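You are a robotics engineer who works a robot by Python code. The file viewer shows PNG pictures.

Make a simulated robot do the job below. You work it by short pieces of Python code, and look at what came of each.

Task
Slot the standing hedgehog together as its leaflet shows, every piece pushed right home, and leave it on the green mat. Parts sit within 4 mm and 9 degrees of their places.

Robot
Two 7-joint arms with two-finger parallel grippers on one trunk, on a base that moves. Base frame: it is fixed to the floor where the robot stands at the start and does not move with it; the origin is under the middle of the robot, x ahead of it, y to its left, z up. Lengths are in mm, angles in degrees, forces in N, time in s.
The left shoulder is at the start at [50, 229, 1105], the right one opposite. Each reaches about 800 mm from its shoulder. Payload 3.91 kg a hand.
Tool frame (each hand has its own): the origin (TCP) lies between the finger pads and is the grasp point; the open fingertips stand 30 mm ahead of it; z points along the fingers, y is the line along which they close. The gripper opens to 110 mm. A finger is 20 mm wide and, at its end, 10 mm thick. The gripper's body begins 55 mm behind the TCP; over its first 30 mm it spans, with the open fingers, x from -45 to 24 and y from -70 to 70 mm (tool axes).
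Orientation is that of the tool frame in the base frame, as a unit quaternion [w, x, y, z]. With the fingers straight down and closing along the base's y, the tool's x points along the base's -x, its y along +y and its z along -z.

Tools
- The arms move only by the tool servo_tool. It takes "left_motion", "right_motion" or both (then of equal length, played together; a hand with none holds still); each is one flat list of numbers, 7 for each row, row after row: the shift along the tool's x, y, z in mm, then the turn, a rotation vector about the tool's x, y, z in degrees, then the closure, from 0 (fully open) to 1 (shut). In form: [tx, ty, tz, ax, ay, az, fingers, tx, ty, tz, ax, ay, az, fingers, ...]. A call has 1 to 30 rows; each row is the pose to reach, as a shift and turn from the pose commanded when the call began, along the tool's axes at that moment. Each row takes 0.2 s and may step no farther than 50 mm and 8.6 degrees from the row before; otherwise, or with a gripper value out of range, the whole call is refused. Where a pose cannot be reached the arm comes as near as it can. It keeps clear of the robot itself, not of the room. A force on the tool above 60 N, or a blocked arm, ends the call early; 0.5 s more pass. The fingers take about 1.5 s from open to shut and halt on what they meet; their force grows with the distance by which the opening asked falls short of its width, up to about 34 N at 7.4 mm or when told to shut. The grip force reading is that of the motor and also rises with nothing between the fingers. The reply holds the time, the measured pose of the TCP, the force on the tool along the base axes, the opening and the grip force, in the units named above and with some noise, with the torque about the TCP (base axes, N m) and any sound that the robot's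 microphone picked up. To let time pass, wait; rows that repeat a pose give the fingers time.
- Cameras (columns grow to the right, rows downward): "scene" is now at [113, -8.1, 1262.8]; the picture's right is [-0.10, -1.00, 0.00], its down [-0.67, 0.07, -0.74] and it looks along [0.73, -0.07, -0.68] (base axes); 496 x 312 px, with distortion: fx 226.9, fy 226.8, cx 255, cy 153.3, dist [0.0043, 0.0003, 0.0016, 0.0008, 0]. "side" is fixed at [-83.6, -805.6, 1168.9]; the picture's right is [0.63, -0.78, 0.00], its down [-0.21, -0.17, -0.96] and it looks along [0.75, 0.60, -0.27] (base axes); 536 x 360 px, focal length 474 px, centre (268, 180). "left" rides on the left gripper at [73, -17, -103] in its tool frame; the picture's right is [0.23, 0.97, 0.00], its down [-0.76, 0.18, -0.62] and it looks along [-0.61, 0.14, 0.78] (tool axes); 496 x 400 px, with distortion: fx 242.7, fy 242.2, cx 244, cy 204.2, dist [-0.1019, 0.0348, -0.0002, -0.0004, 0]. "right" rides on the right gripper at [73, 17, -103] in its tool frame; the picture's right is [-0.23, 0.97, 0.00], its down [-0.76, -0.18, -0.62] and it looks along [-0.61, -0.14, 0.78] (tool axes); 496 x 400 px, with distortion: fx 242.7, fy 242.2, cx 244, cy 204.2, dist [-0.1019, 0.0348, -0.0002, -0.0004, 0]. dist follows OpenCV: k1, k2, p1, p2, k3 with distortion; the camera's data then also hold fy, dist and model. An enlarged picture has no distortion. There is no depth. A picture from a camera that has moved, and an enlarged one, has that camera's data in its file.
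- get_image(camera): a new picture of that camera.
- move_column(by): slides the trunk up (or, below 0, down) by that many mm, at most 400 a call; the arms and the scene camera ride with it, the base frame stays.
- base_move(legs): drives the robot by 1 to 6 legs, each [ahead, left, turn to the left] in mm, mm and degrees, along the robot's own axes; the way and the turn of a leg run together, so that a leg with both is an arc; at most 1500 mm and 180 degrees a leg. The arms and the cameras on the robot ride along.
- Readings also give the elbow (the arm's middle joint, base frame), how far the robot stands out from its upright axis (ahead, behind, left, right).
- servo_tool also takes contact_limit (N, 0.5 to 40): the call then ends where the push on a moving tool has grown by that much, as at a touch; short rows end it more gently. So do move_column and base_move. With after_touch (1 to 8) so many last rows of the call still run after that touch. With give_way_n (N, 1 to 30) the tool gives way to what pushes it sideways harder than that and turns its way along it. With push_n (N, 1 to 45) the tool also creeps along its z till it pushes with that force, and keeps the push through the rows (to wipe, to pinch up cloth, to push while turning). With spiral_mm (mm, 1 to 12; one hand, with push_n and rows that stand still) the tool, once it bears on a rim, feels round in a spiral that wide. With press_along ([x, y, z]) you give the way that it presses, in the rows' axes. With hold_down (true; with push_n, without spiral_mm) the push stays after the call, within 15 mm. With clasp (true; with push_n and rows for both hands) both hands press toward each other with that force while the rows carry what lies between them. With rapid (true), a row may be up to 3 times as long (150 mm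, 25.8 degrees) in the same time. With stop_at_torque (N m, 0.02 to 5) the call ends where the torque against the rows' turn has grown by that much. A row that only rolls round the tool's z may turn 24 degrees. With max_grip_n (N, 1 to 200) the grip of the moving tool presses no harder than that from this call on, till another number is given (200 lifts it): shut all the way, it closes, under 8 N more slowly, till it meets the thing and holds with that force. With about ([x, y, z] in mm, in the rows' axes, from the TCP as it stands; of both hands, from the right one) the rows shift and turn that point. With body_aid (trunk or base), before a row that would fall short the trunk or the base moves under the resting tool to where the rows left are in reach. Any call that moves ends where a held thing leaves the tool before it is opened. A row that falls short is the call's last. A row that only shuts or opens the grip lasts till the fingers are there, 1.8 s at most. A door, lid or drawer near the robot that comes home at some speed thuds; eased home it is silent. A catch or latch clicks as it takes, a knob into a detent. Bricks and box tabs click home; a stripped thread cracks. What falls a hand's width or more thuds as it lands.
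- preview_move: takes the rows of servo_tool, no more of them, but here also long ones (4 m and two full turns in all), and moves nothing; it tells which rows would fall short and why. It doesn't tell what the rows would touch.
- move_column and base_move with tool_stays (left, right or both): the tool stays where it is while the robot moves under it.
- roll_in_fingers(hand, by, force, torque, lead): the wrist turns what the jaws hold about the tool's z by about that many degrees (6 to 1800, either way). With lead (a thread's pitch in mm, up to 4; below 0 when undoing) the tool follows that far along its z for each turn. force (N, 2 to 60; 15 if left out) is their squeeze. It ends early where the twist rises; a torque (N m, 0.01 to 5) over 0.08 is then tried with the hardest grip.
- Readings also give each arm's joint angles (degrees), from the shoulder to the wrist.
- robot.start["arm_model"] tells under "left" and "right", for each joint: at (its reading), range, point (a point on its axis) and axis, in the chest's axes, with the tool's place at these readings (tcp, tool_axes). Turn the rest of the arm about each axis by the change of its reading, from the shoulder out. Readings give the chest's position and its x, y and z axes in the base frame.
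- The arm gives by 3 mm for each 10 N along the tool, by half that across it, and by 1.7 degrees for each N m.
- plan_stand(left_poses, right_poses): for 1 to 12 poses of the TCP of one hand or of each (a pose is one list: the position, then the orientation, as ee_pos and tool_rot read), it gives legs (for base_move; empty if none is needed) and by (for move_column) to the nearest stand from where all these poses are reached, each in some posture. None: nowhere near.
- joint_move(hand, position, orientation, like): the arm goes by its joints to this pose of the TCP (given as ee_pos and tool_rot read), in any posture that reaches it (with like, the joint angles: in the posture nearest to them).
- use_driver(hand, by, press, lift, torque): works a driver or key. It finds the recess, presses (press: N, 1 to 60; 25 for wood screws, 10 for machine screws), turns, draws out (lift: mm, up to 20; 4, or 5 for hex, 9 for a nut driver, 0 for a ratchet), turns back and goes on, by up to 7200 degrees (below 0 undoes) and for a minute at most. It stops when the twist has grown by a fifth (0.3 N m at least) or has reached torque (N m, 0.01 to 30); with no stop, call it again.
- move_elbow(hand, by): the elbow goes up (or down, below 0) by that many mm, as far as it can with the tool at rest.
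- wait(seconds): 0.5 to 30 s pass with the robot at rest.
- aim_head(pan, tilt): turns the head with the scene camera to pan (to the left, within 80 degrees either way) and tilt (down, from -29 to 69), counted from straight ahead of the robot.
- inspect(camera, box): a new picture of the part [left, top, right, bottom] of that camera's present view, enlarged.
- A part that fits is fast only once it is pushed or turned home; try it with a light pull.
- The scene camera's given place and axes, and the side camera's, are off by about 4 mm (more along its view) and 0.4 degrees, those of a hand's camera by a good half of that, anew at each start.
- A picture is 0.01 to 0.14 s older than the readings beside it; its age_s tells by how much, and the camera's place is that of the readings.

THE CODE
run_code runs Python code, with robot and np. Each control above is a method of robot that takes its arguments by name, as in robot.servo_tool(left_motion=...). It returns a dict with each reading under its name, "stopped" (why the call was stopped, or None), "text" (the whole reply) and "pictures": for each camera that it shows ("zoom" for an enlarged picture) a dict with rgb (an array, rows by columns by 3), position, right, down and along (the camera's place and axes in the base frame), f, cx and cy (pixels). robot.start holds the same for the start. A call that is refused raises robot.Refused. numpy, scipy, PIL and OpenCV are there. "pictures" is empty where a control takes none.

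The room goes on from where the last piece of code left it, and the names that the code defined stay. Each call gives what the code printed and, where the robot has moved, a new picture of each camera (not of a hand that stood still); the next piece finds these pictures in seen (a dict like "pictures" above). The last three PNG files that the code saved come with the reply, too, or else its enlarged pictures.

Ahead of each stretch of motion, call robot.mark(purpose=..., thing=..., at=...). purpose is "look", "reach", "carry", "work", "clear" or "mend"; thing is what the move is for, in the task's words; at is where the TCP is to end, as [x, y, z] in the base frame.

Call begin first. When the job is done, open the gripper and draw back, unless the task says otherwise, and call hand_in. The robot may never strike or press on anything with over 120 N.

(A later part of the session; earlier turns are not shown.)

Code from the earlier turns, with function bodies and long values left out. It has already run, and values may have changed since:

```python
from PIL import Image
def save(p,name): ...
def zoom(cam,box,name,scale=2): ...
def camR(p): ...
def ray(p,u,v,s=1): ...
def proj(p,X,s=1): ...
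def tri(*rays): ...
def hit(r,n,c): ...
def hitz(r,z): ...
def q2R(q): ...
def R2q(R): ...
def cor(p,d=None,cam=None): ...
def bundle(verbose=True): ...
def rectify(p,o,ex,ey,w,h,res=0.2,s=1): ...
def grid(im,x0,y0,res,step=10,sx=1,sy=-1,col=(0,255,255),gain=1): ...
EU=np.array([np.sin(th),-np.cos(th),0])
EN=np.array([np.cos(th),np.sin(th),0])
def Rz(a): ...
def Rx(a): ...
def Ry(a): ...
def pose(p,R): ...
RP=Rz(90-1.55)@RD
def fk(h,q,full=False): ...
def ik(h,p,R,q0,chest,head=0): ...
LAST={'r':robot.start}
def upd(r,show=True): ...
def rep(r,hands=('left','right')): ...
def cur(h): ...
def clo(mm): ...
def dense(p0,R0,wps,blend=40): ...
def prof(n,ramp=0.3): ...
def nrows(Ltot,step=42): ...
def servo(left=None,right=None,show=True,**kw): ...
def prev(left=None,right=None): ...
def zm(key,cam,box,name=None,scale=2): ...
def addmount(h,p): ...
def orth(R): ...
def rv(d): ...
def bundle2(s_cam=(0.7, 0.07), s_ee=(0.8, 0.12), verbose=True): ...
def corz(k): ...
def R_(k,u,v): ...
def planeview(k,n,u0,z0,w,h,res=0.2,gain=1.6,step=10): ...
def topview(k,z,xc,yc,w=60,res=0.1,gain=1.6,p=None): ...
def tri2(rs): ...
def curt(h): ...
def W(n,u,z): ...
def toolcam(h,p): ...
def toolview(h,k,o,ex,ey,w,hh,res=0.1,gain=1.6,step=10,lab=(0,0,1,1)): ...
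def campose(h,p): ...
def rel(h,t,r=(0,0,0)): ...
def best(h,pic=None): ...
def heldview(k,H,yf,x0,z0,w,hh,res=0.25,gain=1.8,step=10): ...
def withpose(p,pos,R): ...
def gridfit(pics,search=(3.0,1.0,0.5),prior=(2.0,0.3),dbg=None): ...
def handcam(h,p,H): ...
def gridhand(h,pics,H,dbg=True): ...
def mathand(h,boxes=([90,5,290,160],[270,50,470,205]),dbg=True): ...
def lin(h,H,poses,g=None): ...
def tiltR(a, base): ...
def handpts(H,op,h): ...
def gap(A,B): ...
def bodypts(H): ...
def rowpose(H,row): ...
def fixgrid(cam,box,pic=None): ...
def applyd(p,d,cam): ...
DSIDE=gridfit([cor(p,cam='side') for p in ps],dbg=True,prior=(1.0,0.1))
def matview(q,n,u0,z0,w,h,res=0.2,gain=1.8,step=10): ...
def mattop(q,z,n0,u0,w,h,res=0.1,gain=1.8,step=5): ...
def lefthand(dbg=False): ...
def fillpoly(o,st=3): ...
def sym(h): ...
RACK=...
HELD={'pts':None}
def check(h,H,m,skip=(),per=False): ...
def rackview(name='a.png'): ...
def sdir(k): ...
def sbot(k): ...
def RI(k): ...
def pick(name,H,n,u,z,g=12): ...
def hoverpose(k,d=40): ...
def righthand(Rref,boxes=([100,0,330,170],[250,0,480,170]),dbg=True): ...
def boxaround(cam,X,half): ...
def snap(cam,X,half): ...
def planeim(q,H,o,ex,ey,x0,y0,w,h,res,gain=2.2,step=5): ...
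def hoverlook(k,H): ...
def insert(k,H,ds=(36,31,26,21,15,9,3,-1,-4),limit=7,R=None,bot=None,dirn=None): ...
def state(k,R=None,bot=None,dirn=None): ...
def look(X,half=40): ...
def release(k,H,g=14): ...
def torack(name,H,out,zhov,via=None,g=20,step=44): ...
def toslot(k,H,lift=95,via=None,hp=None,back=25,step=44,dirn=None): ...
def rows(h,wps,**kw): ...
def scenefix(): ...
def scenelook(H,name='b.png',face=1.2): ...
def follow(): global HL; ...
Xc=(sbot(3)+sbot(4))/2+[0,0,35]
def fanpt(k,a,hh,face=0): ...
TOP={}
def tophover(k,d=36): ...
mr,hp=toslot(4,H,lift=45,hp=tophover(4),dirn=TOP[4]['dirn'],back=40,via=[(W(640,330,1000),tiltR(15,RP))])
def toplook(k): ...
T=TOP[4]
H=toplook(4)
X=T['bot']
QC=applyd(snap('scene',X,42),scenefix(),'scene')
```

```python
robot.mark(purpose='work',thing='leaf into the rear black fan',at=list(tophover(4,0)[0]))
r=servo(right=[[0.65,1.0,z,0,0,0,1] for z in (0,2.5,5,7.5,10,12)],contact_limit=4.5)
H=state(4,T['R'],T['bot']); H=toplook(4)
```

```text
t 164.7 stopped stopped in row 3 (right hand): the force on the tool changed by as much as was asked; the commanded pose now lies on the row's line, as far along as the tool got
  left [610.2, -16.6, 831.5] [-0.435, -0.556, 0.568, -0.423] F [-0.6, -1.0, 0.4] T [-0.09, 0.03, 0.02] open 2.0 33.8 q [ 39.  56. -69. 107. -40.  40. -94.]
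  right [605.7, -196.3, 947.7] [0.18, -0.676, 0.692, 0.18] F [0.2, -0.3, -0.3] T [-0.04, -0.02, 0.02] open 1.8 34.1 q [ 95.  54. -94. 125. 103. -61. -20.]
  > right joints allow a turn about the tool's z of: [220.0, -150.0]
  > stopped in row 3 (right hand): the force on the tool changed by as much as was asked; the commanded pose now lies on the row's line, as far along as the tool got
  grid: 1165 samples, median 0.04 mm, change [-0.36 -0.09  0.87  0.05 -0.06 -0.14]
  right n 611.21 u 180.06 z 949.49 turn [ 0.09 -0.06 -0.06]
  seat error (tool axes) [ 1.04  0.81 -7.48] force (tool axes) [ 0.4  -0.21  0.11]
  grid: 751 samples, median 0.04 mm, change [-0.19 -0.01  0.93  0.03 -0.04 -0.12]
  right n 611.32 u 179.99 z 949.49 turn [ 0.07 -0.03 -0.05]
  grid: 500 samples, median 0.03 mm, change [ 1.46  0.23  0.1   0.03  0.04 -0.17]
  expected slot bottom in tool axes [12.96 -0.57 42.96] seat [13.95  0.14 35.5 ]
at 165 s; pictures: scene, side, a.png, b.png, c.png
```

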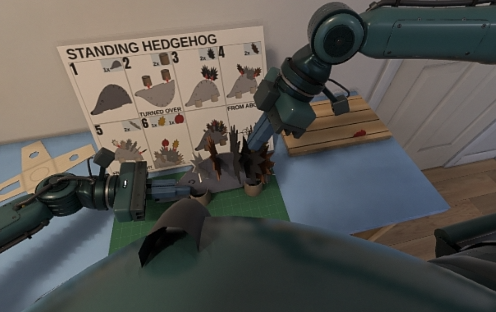

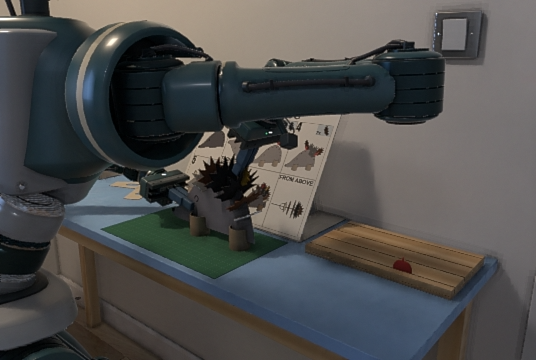

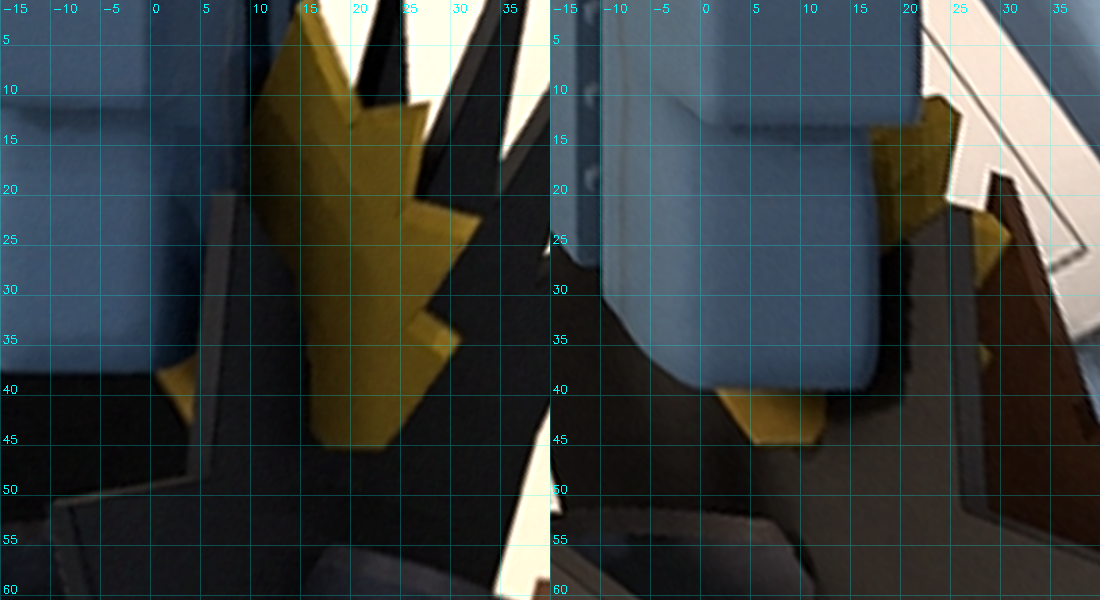

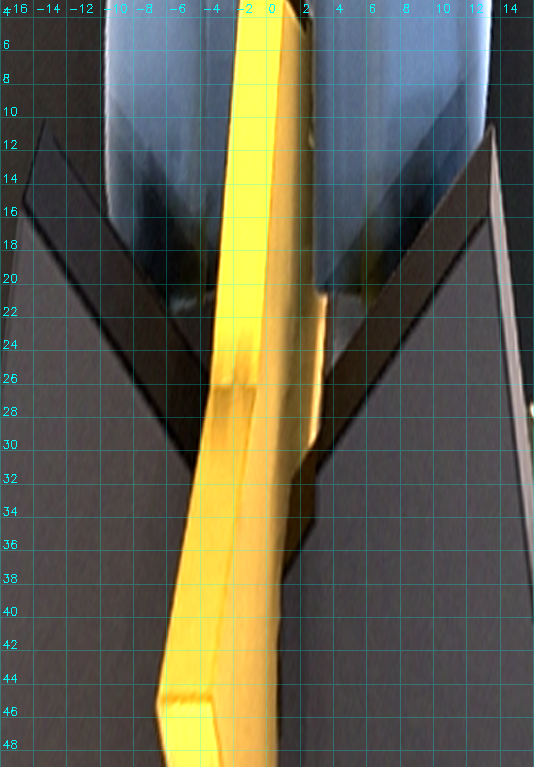

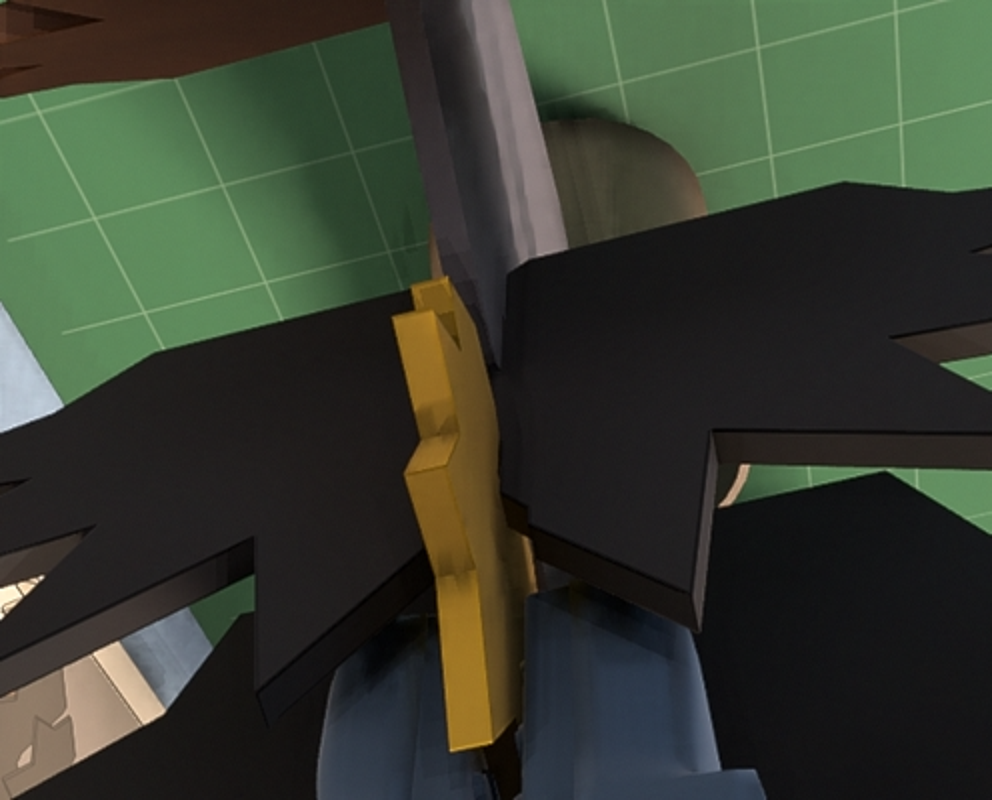

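```python
robot.mark(purpose='mend',thing='leaf into the rear black fan',at=list(tophover(4,0)[0]))
r=servo(right=[[-0.35,-0.5,-0.8,0,0,0,1]]+[[-0.75,-0.9,z,0,0,0,1] for z in (0,2,4.5,7,9.5,12)],contact_limit=6)
H=state(4,T['R'],T['bot']); H=toplook(4)
```

```text
t 166.6 stopped stopped in row 7 (right hand): the force on the tool changed by as much as was asked; the commanded pose now lies on the row's line, as far along as the tool got
  left [610.3, -16.4, 831.6] [-0.433, -0.557, 0.568, -0.424] F [0.6, 0.4, -0.4] T [-0.02, 0.01, -0.02] open 2.0 33.9 q [ 39.  56. -69. 107. -40.  40. -94.]
  right [606.1, -191.7, 943.8] [0.18, -0.676, 0.692, 0.18] F [-0.1, -0.5, 0.0] T [-0.02, -0.03, 0.02] open 1.8 33.7 q [ 94.  53. -94. 125. 101. -60. -19.]
  > right joints allow a turn about the tool's z of: [220.0, -150.0]
  > stopped in row 7 (right hand): the force on the tool changed by as much as was asked; the commanded pose now lies on the row's line, as far along as the tool got
  grid: 1134 samples, median 0.04 mm, change [-0.02 -0.35 -0.28  0.03 -0.04 -0.11]
  right n 611.92 u 175.51 z 943.82 turn [ 0.07 -0.06 -0.04]
  seat error (tool axes) [-0.1   0.04 -0.31] force (tool axes) [ 0.44  0.09 -0.25]
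  grid: 729 samples, median 0.04 mm, change [ 0.1  -0.29 -0.25  0.02 -0.02 -0.11]
  right n 612.01 u 175.46 z 943.81 turn [ 0.06 -0.04 -0.04]
  grid: 497 samples, median 0.03 mm, change [ 1.55  0.19  0.08  0.04  0.05 -0.16]
  expected slot bottom in tool axes [14.08  0.17 35.79] seat [13.95  0.14 35.5 ]
at 167 s; pictures: scene, right, side, a.png, b.png, c.png
```

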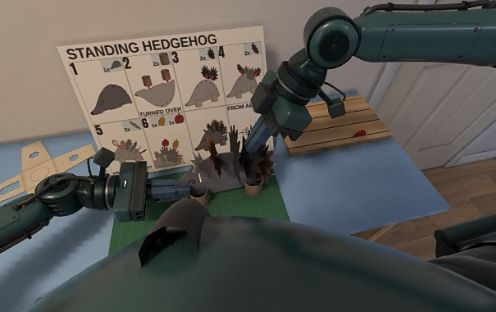

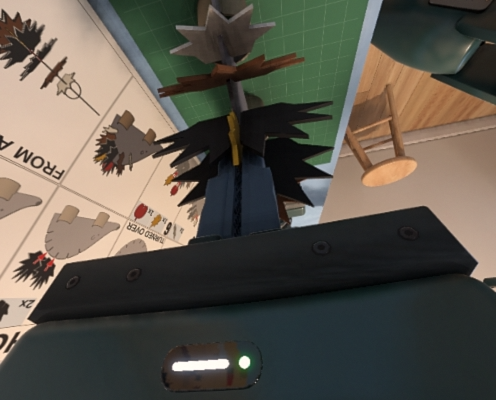

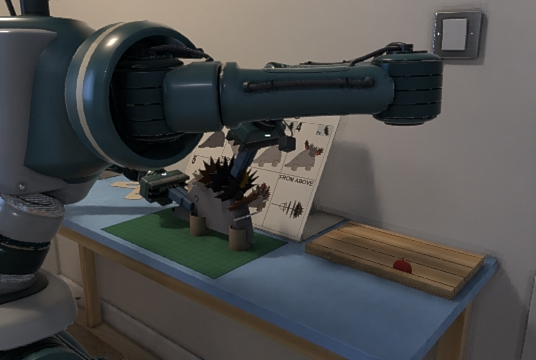

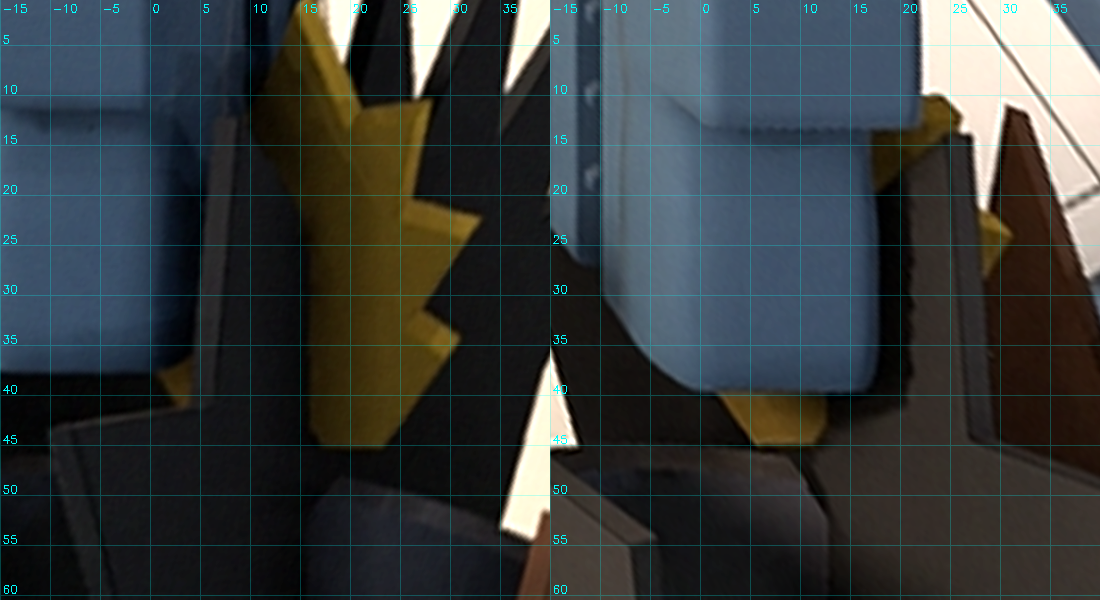

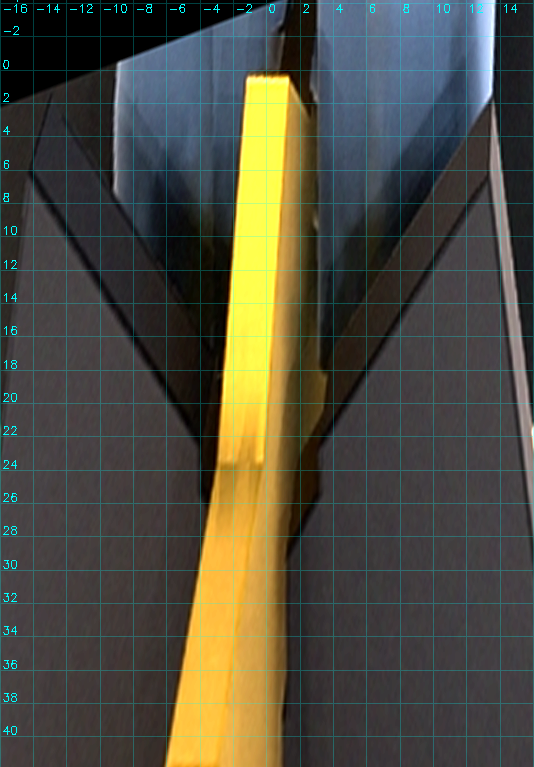

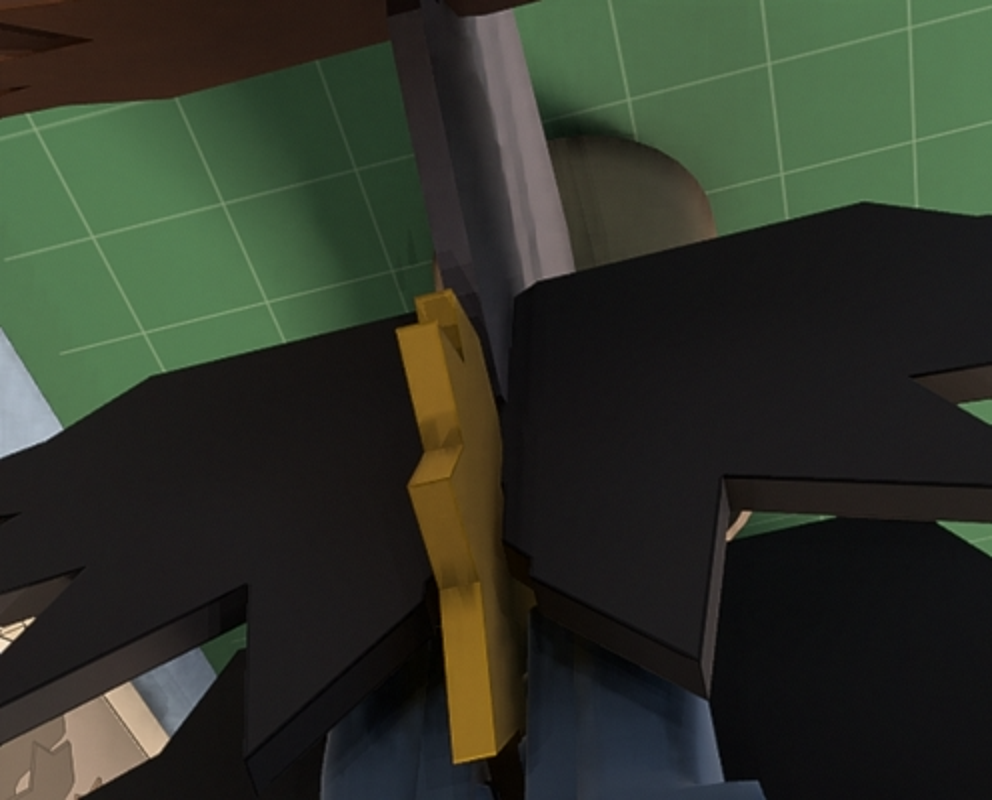

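```python
robot.mark(purpose='clear',thing='leaf',at=list(H[0]-55*H[1][:,2]))
release(4,H,12)
RACK['apple_g']=('apple',699.6,487.7-14)
mr=torack('apple_g',H,58,848,via=[(W(640,330,975),tiltR(15,RP))])
robot.mark(purpose='reach',thing='apple',at=list(W(699.6,473.7,810.8)))
r=servo(right=mr); H=rackview(); follow()
dsc=scenefix()
QS=applyd(snap('side',Xc,42),DSIDE,'side'); QC=applyd(snap('scene',Xc,42),dsc,'scene')
Image.fromarray(np.clip(QS['rgb']*2.0,0,255).astype(np.uint8)).resize((1072,720),Image.BICUBIC).save('b.png')
Image.fromarray(np.clip(QC['rgb']*1.6,0,255).astype(np.uint8)).resize((992,624),Image.BICUBIC).save('c.png')
```

```text
rows 13 gaps {'apple': (16.9, 13), 'rack': (40.7, 13), 'body': (20.5, 1), 'in_bkL': (17.0, 1), 'in_bkR': (4.5, 1), 'in_brL': (59.9, 1), 'in_brR': (43.3, 1), 'in_leaf': (6.0, 1), 'wall': 152.4, 'table': 56.4}
every row is in reach
t 170.4 stopped None
  left [610.3, -16.4, 831.6] [-0.435, -0.555, 0.568, -0.424] F [-0.4, 0.4, 0.1] T [-0.01, -0.04, -0.03] open 2.0 34.2 q [ 39.  56. -69. 107. -40.  40. -94.]
  right [686.7, -492.3, 849.0] [-0.001, -0.697, 0.717, -0.001] F [-0.6, 0.5, -0.4] T [0.0, 0.0, -0.02] open 19.7 0.1 q [  89.   69. -101.   98.   88.  -79.  -60.]
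  > right joints allow a turn about the tool's z of: [230.0, -110.0]
  hand n 700.46 u 473.83 z 848.98 [-0.2   0.02 -0.05]
  left n 611.14 u -1.00 z 830.53 turn from RL [0.22 0.09 0.  ]
  grid: 505 samples, median 0.03 mm, change [ 1.21  0.14 -0.04  0.04  0.01 -0.17]
at 170 s; pictures: scene, right, side, a.png, b.png, c.png
```

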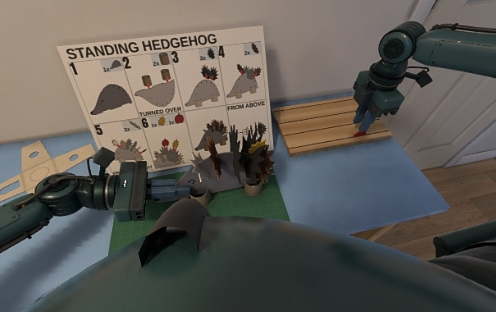

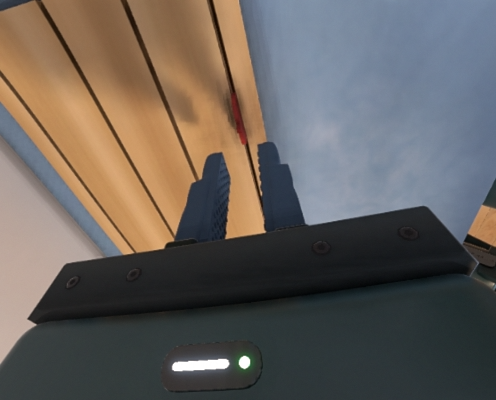

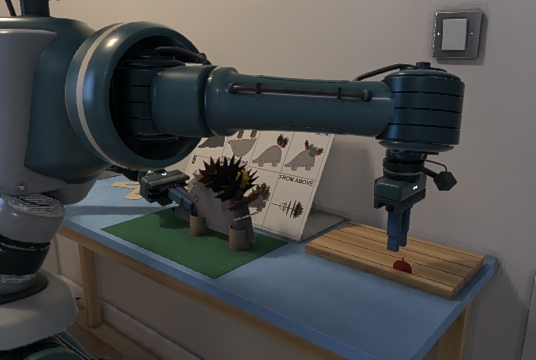

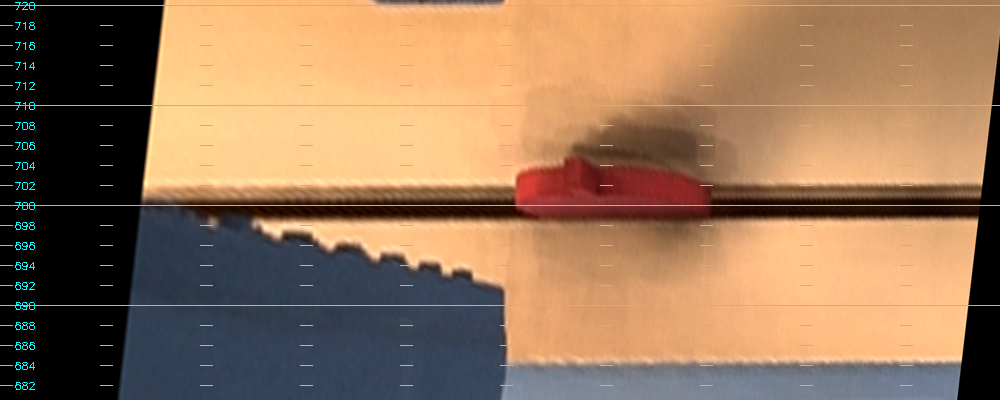

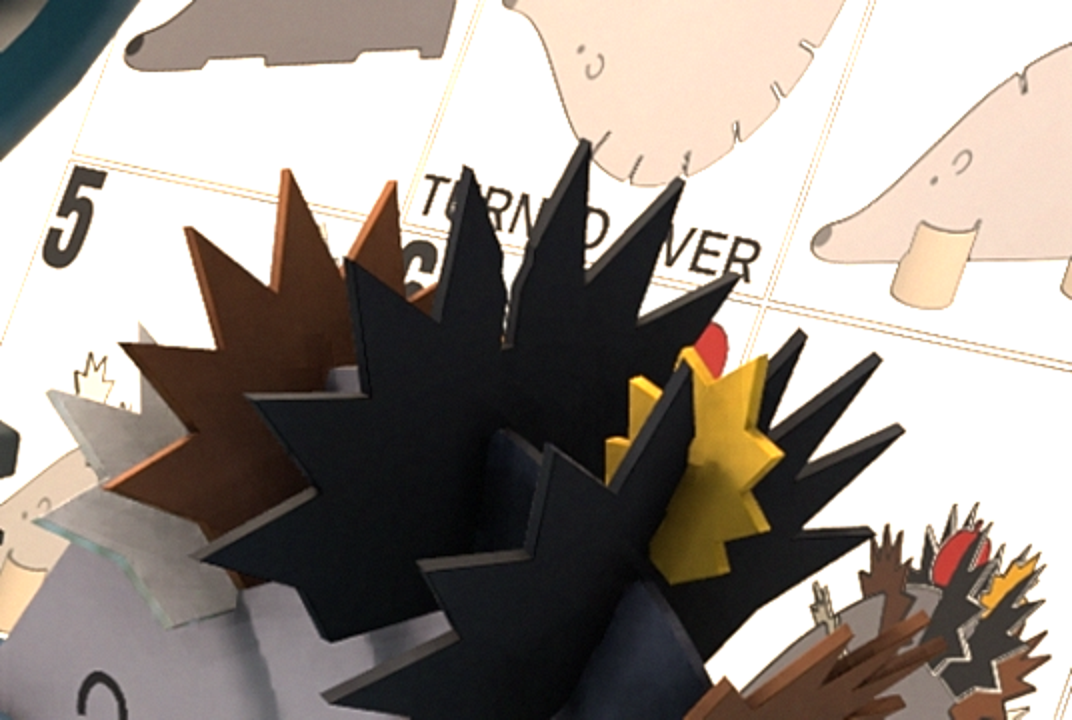

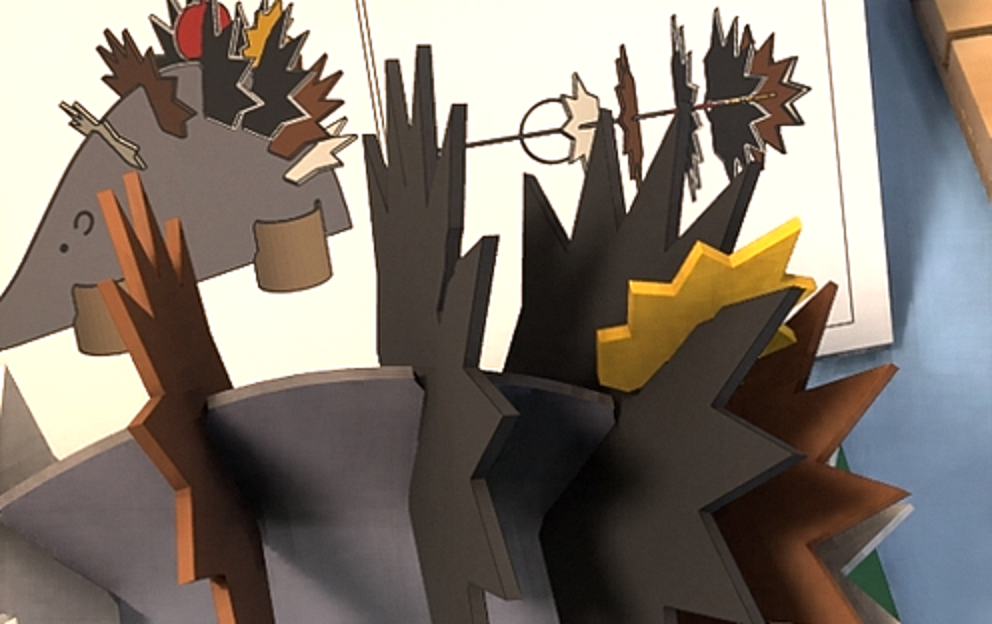

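```python
import inspect as _i
RACK['apple']=('apple',700.4,488.2)
robot.mark(purpose='reach',thing='apple',at=[float(x) for x in W(700.4,474.0,810.8)])
H=pick('apple',H,700.4,474.0,810.8,g=10)
print(HELD['seat'])
mr,hp=toslot(3,H,lift=45,hp=tophover(3),dirn=TOP[3]['dirn'],back=40,via=[(W(640,330,1010),tiltR(8,RP))])
print(hp[0]@EN,hp[0]@EU,hp[0][2])
```

```text
rows 4 gaps {'rack': (3.5, 4), 'wall': 151.5, 'table': 19.2}
t 172.2 stopped None
  right [686.0, -491.5, 810.4] [0.0, -0.697, 0.717, 0.002] F [0.0, 0.4, -0.1] T [0.01, 0.01, 0.02] open 1.2 34.3 q [  88.   68. -106.   95.   87.  -72.  -60.]
  > left_mean force: [-0.11, -0.21, 0.03]
  > right_mean force: [-0.21, 0.38, 0.19]
  > right joints allow a turn about the tool's z of: [230.0, -110.0]
  gripped at n 699.23 u 473.30 z 811.08
[14.2  0.  35.6]
  rows 16 gaps {'rack': (2.1, 2), 'body': (39.7, 16), 'in_bkL': (7.7, 16), 'in_bkR': (38.5, 16), 'in_brL': (39.0, 16), 'in_leaf': (25.5, 16), 'wall': 152.4, 'table': 5.6}
every row is in reach
612.3937052392538 134.74629311009582 998.1295004138294
at 172 s; pictures: scene, right, side
```

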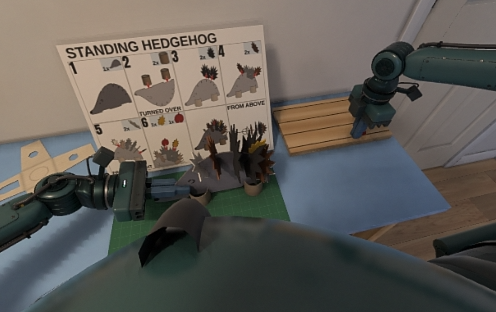

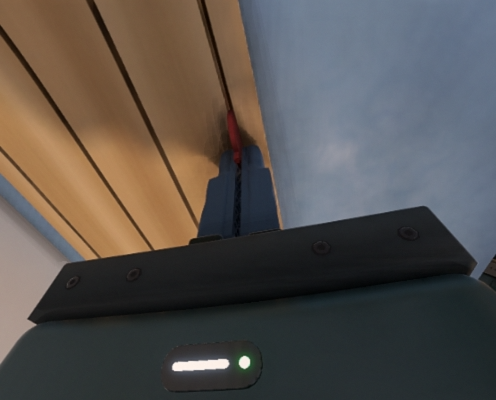

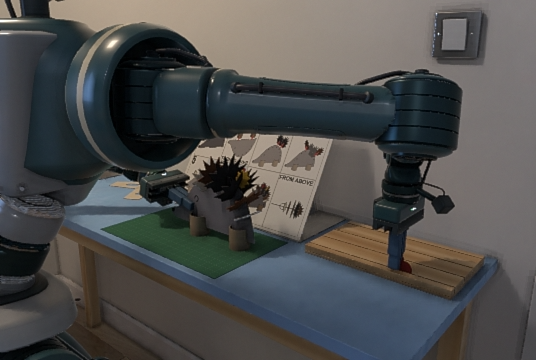

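```python
robot.mark(purpose='carry',thing='apple',at=[float(x) for x in hp[0]])
r=servo(right=mr)
H=toplook(3)
```

```text
t 175.9 stopped None
  left [610.3, -16.4, 831.5] [-0.434, -0.556, 0.569, -0.423] F [0.0, 0.5, 1.2] T [-0.02, 0.0, 0.02] open 2.0 34.6 q [ 39.  56. -69. 107. -40.  40. -94.]
  right [608.1, -151.2, 997.2] [0.067, -0.695, 0.712, 0.072] F [-0.2, -0.3, 0.0] T [-0.02, 0.01, 0.01] open 1.2 34.4 q [105.  33. -92. 116. 106. -79.  -6.]
  > right joints allow a turn about the tool's z of: [220.0, -170.0]
  grid: 739 samples, median 0.07 mm, change [-0.82  1.04 -0.11 -0.12  0.01 -0.14]
  right n 611.84 u 134.94 z 996.28 turn [-0.16 -0.05 -0.07]
  grid: 504 samples, median 0.03 mm, change [ 1.38  0.18  0.04  0.04  0.03 -0.17]
  expected slot bottom in tool axes [13.45 -0.47 69.86] seat [14.2  0.  35.6]
at 176 s; pictures: scene, right, side, a.png, b.png, c.png
```

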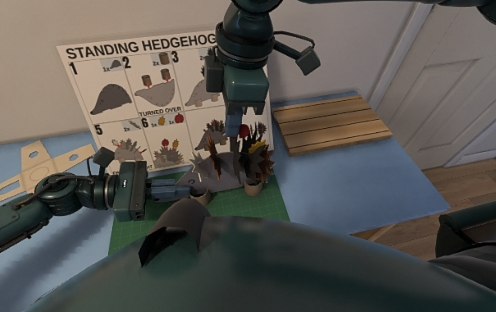

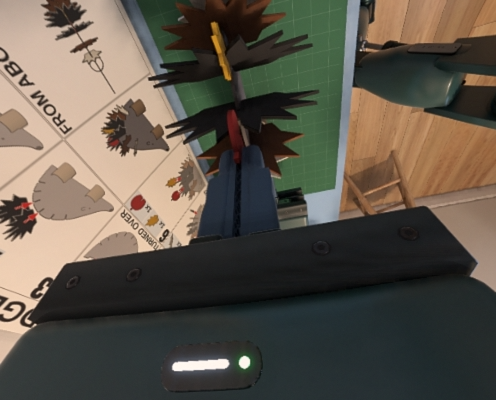

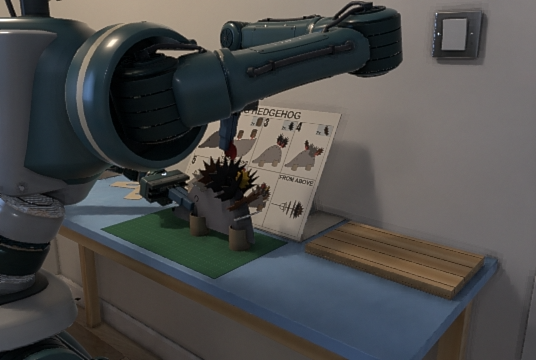

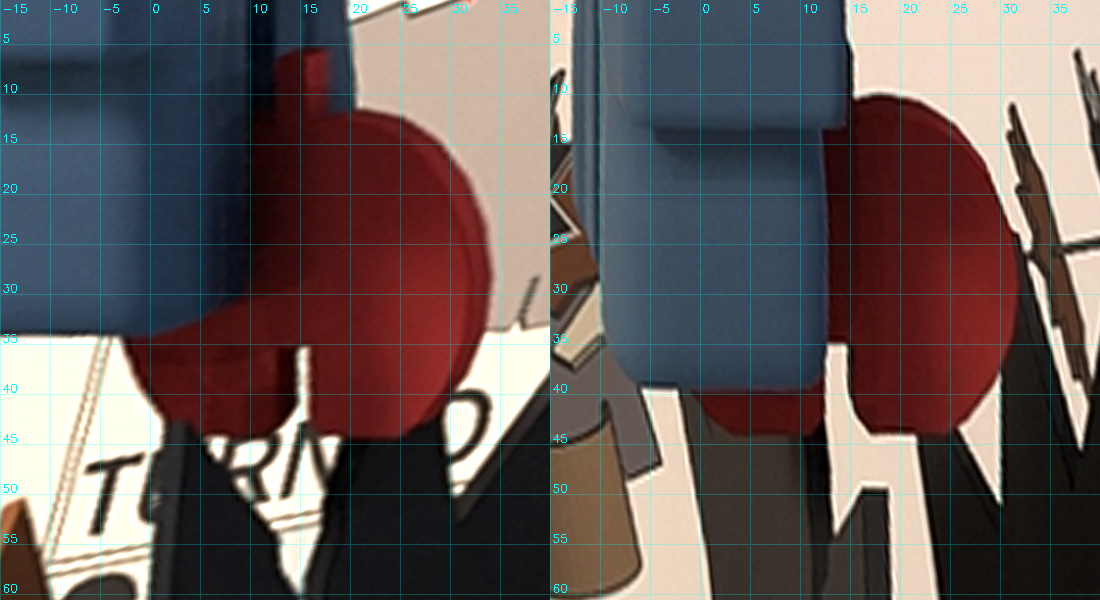

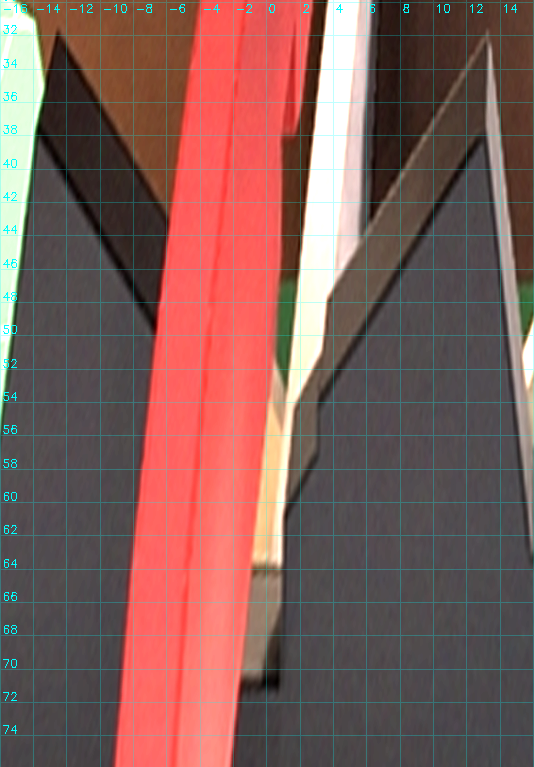

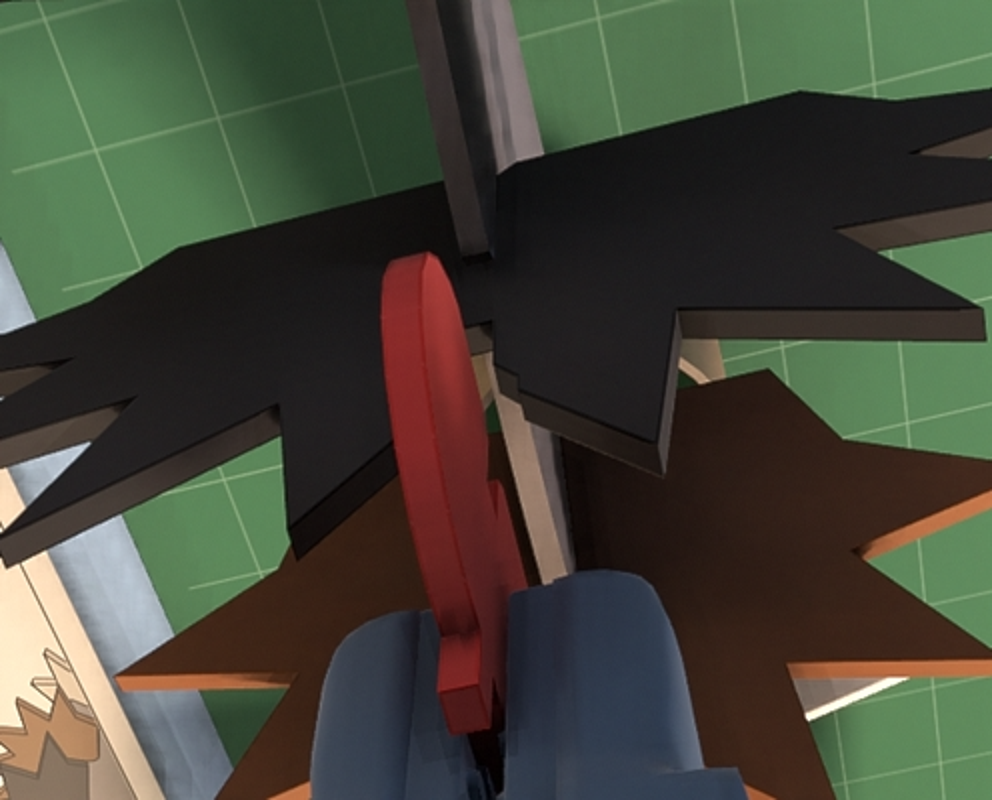

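```python
X=H[0]+H[1]@np.array([14,0,42])
qc=applyd(snap('scene',X,42),scenefix(),'scene')
print('scene cam in tool axes',H[1].T@(np.array(qc['position'])-H[0]))
A=planeim(qc,H,[0,13.2,0],[1,0,0],[0,0,1],4,25,20,35,0.04,gain=2.0,step=1)
B=planeim(qc,H,[0,-1.2,0],[1,0,0],[0,0,1],4,25,20,35,0.04,gain=1.3,step=1)
Image.fromarray(np.hstack([A,B])).save('a.png')
qs=applyd(snap('side',X,40),DSIDE,'side')
print('side cam in tool axes',H[1].T@(np.array(qs['position'])-H[0]))
A=planeim(qs,H,[0,13.2,0],[1,0,0],[0,0,1],4,25,20,35,0.04,gain=2.0,step=1)
B=planeim(qs,H,[0,1.2,0],[1,0,0],[0,0,1],4,25,20,35,0.04,gain=1.6,step=1)
Image.fromarray(np.hstack([A,B])).save('b.png')
Image.fromarray(qc['rgb']).resize((992,624),Image.BICUBIC).save('c.png')
```

```text
grid: 503 samples, median 0.03 mm, change [ 1.37  0.15  0.03  0.04  0.03 -0.17]
scene cam in tool axes [ -72.44  268.53 -239.1 ]
side cam in tool axes [ 625.76  673.49 -287.77]
at 176 s; pictures: a.png, b.png, c.png
```

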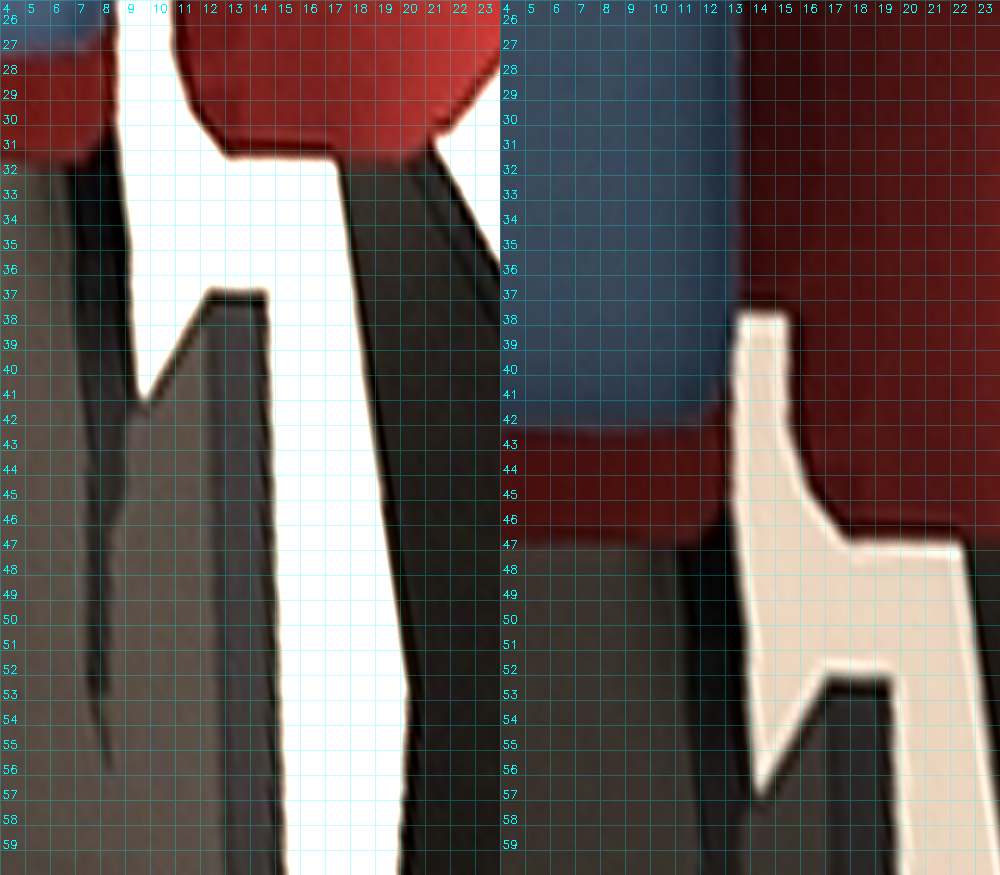

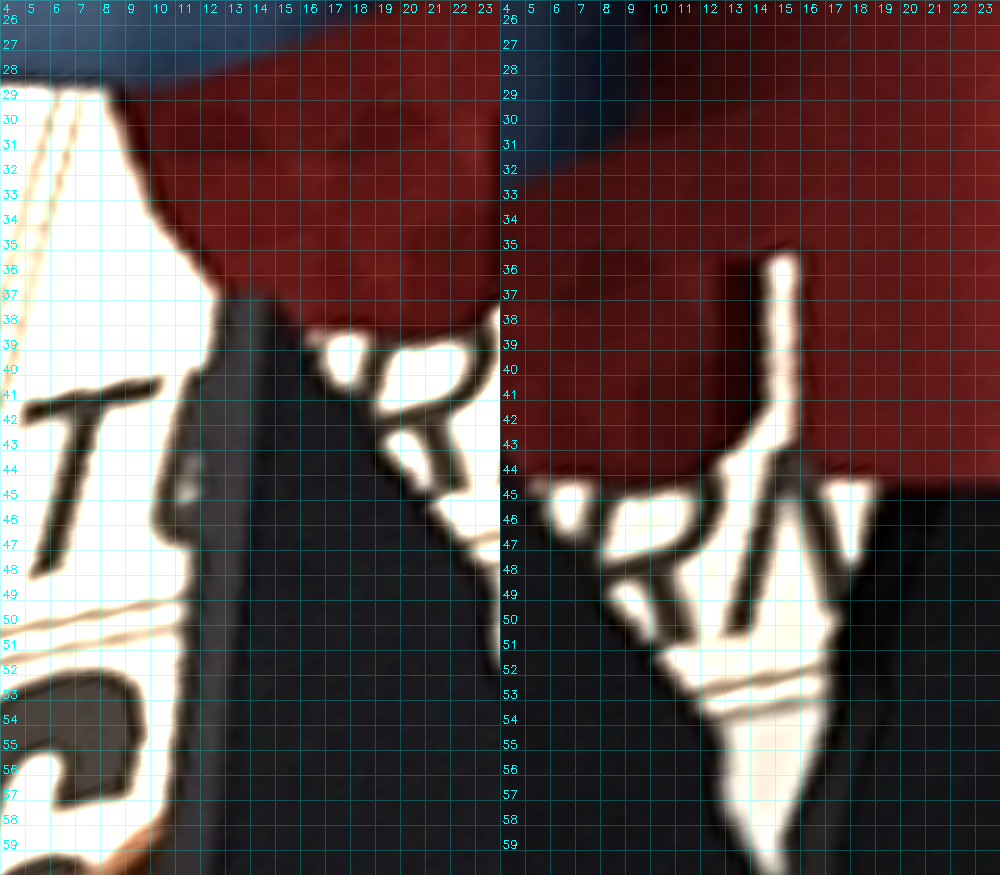

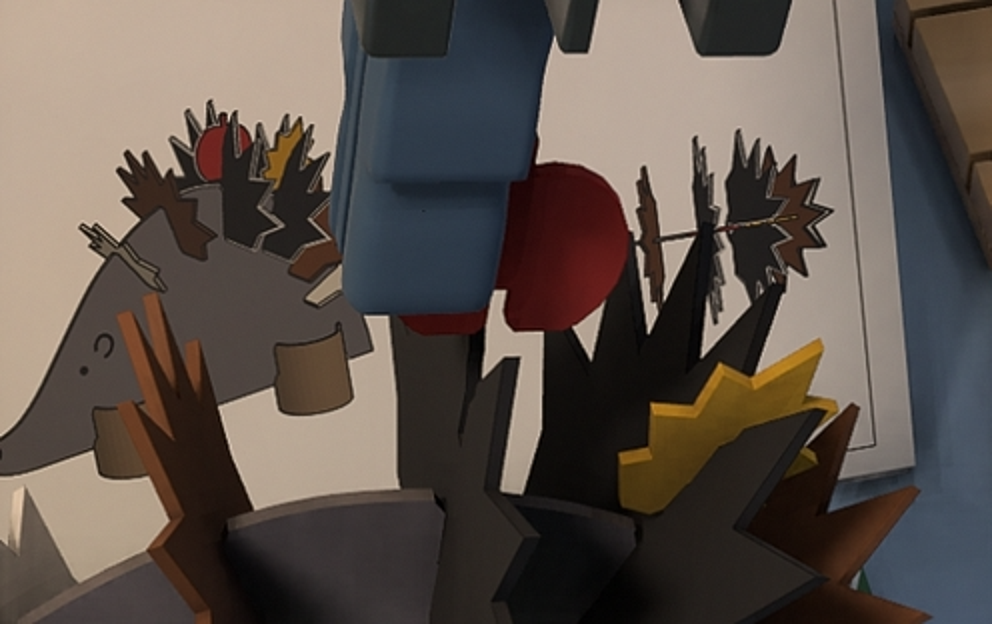

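```python
HELD['seat']=np.array([13.95,0.2,35.0])
T=TOP[3]
robot.mark(purpose='work',thing='apple',at=[float(x) for x in T['bot']-T['R']@HELD['seat']])
H=insert(3,H,ds=(29,23,17,12,8,4,1,-2,-4),limit=6,R=T['R'],bot=T['bot'],dirn=T['dirn'])
```

```text
t 178.6 stopped stopped in row 9 (right hand): the force on the tool changed by as much as was asked; the commanded pose now lies on the row's line, as far along as the tool got
  left [610.2, -16.4, 831.6] [-0.434, -0.556, 0.568, -0.424] F [-0.3, -0.6, -0.4] T [-0.02, 0.02, 0.01] open 2.0 33.2 q [ 39.  56. -69. 107. -40.  40. -94.]
  right [608.7, -142.9, 962.2] [0.067, -0.695, 0.712, 0.072] F [-0.2, -0.6, 0.5] T [0.01, -0.02, -0.02] open 1.2 34.1 q [102.  32. -94. 117. 101. -76.  -5.]
  > right joints allow a turn about the tool's z of: [180.0, -160.0]
  > stopped in row 9 (right hand): the force on the tool changed by as much as was asked; the commanded pose now lies on the row's line, as far along as the tool got
  grid: 981 samples, median 0.05 mm, change [-1.14  0.17  0.03 -0.01 -0.1  -0.16]
  right n 612.40 u 127.91 z 962.32 turn [-0.14 -0.09 -0.08]
  seat error (tool axes) [ 0.15 -0.23 -0.18] force (tool axes) [ 0.5   0.19 -0.61]
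at 179 s; pictures: scene, right, side, 523_zoom.png, 524_zoom.png
```

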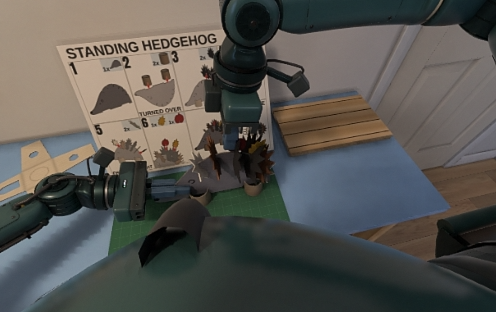

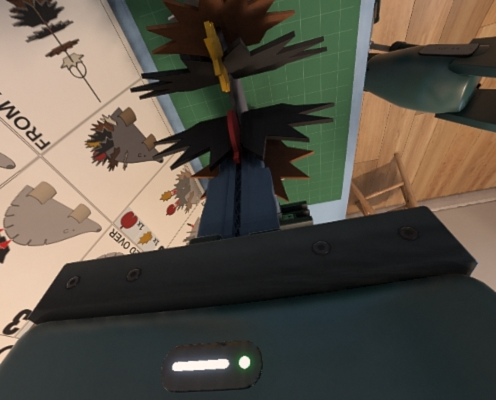

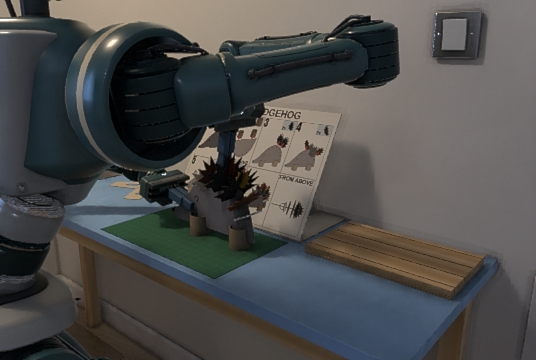

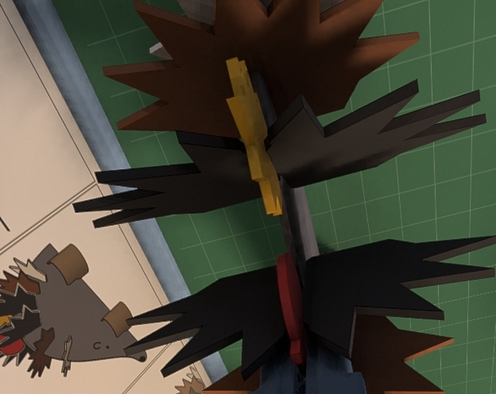

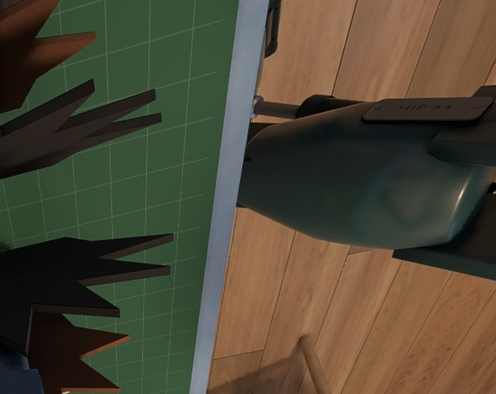

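```python
Rr=H[1]
pend=H[0]-Rr[:,2]*110
robot.mark(purpose='clear',thing='apple',at=[float(x) for x in pend])
release(3,H,12)
m=rows('right',[(H[0]-Rr[:,2]*50,Rr),(pend,Rr)],start=H,n=4)
check('right',H,m); prev(right=m)
r=servo(right=m)
H=righthand(Rr)
X=W(611.35,110,880)
qs=snap('side',X,150); qc=snap('scene',X,150)
Image.fromarray(qs['rgb']).resize((1072,720),Image.BICUBIC).save('a.png')
Image.fromarray(qc['rgb']).resize((992,624),Image.BICUBIC).save('b.png')
qr=snap('right',W(611.35,160,915),70)
Image.fromarray(qr['rgb']).resize((992,800),Image.BICUBIC).save('c.png')
```

```text
rows 4 gaps {'body': (24.9, 1), 'in_bkL': (4.0, 1), 'in_bkR': (48.7, 1), 'in_brL': (23.6, 1), 'in_leaf': (31.4, 1), 'in_apple': (6.0, 1), 'wall': 237.7, 'table': 174.6}
every row is in reach
t 180.4 stopped None
  left [610.3, -16.4, 831.6] [-0.435, -0.556, 0.568, -0.424] F [-0.4, -0.2, 0.1] T [-0.02, -0.01, -0.01] open 2.0 34.2 q [ 39.  56. -69. 107. -40.  40. -94.]
  right [609.1, -165.4, 1070.9] [0.067, -0.695, 0.712, 0.072] F [-0.5, 0.2, -0.6] T [0.01, 0.02, -0.03] open 12.6 0.0 q [111.  34. -85. 112. 115. -88.  -8.]
  > right joints allow a turn about the tool's z of: [220.0, -170.0]
  grid: 1526 samples, median 0.07 mm, change [-1.71  0.52 -0.29 -0.01 -0.13 -0.16]
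  right n 612.34 u 148.91 z 1070.45 turn [-0.01 -0.06 -0.03]
at 180 s; pictures: scene, right, side, a.png, b.png, c.png
```

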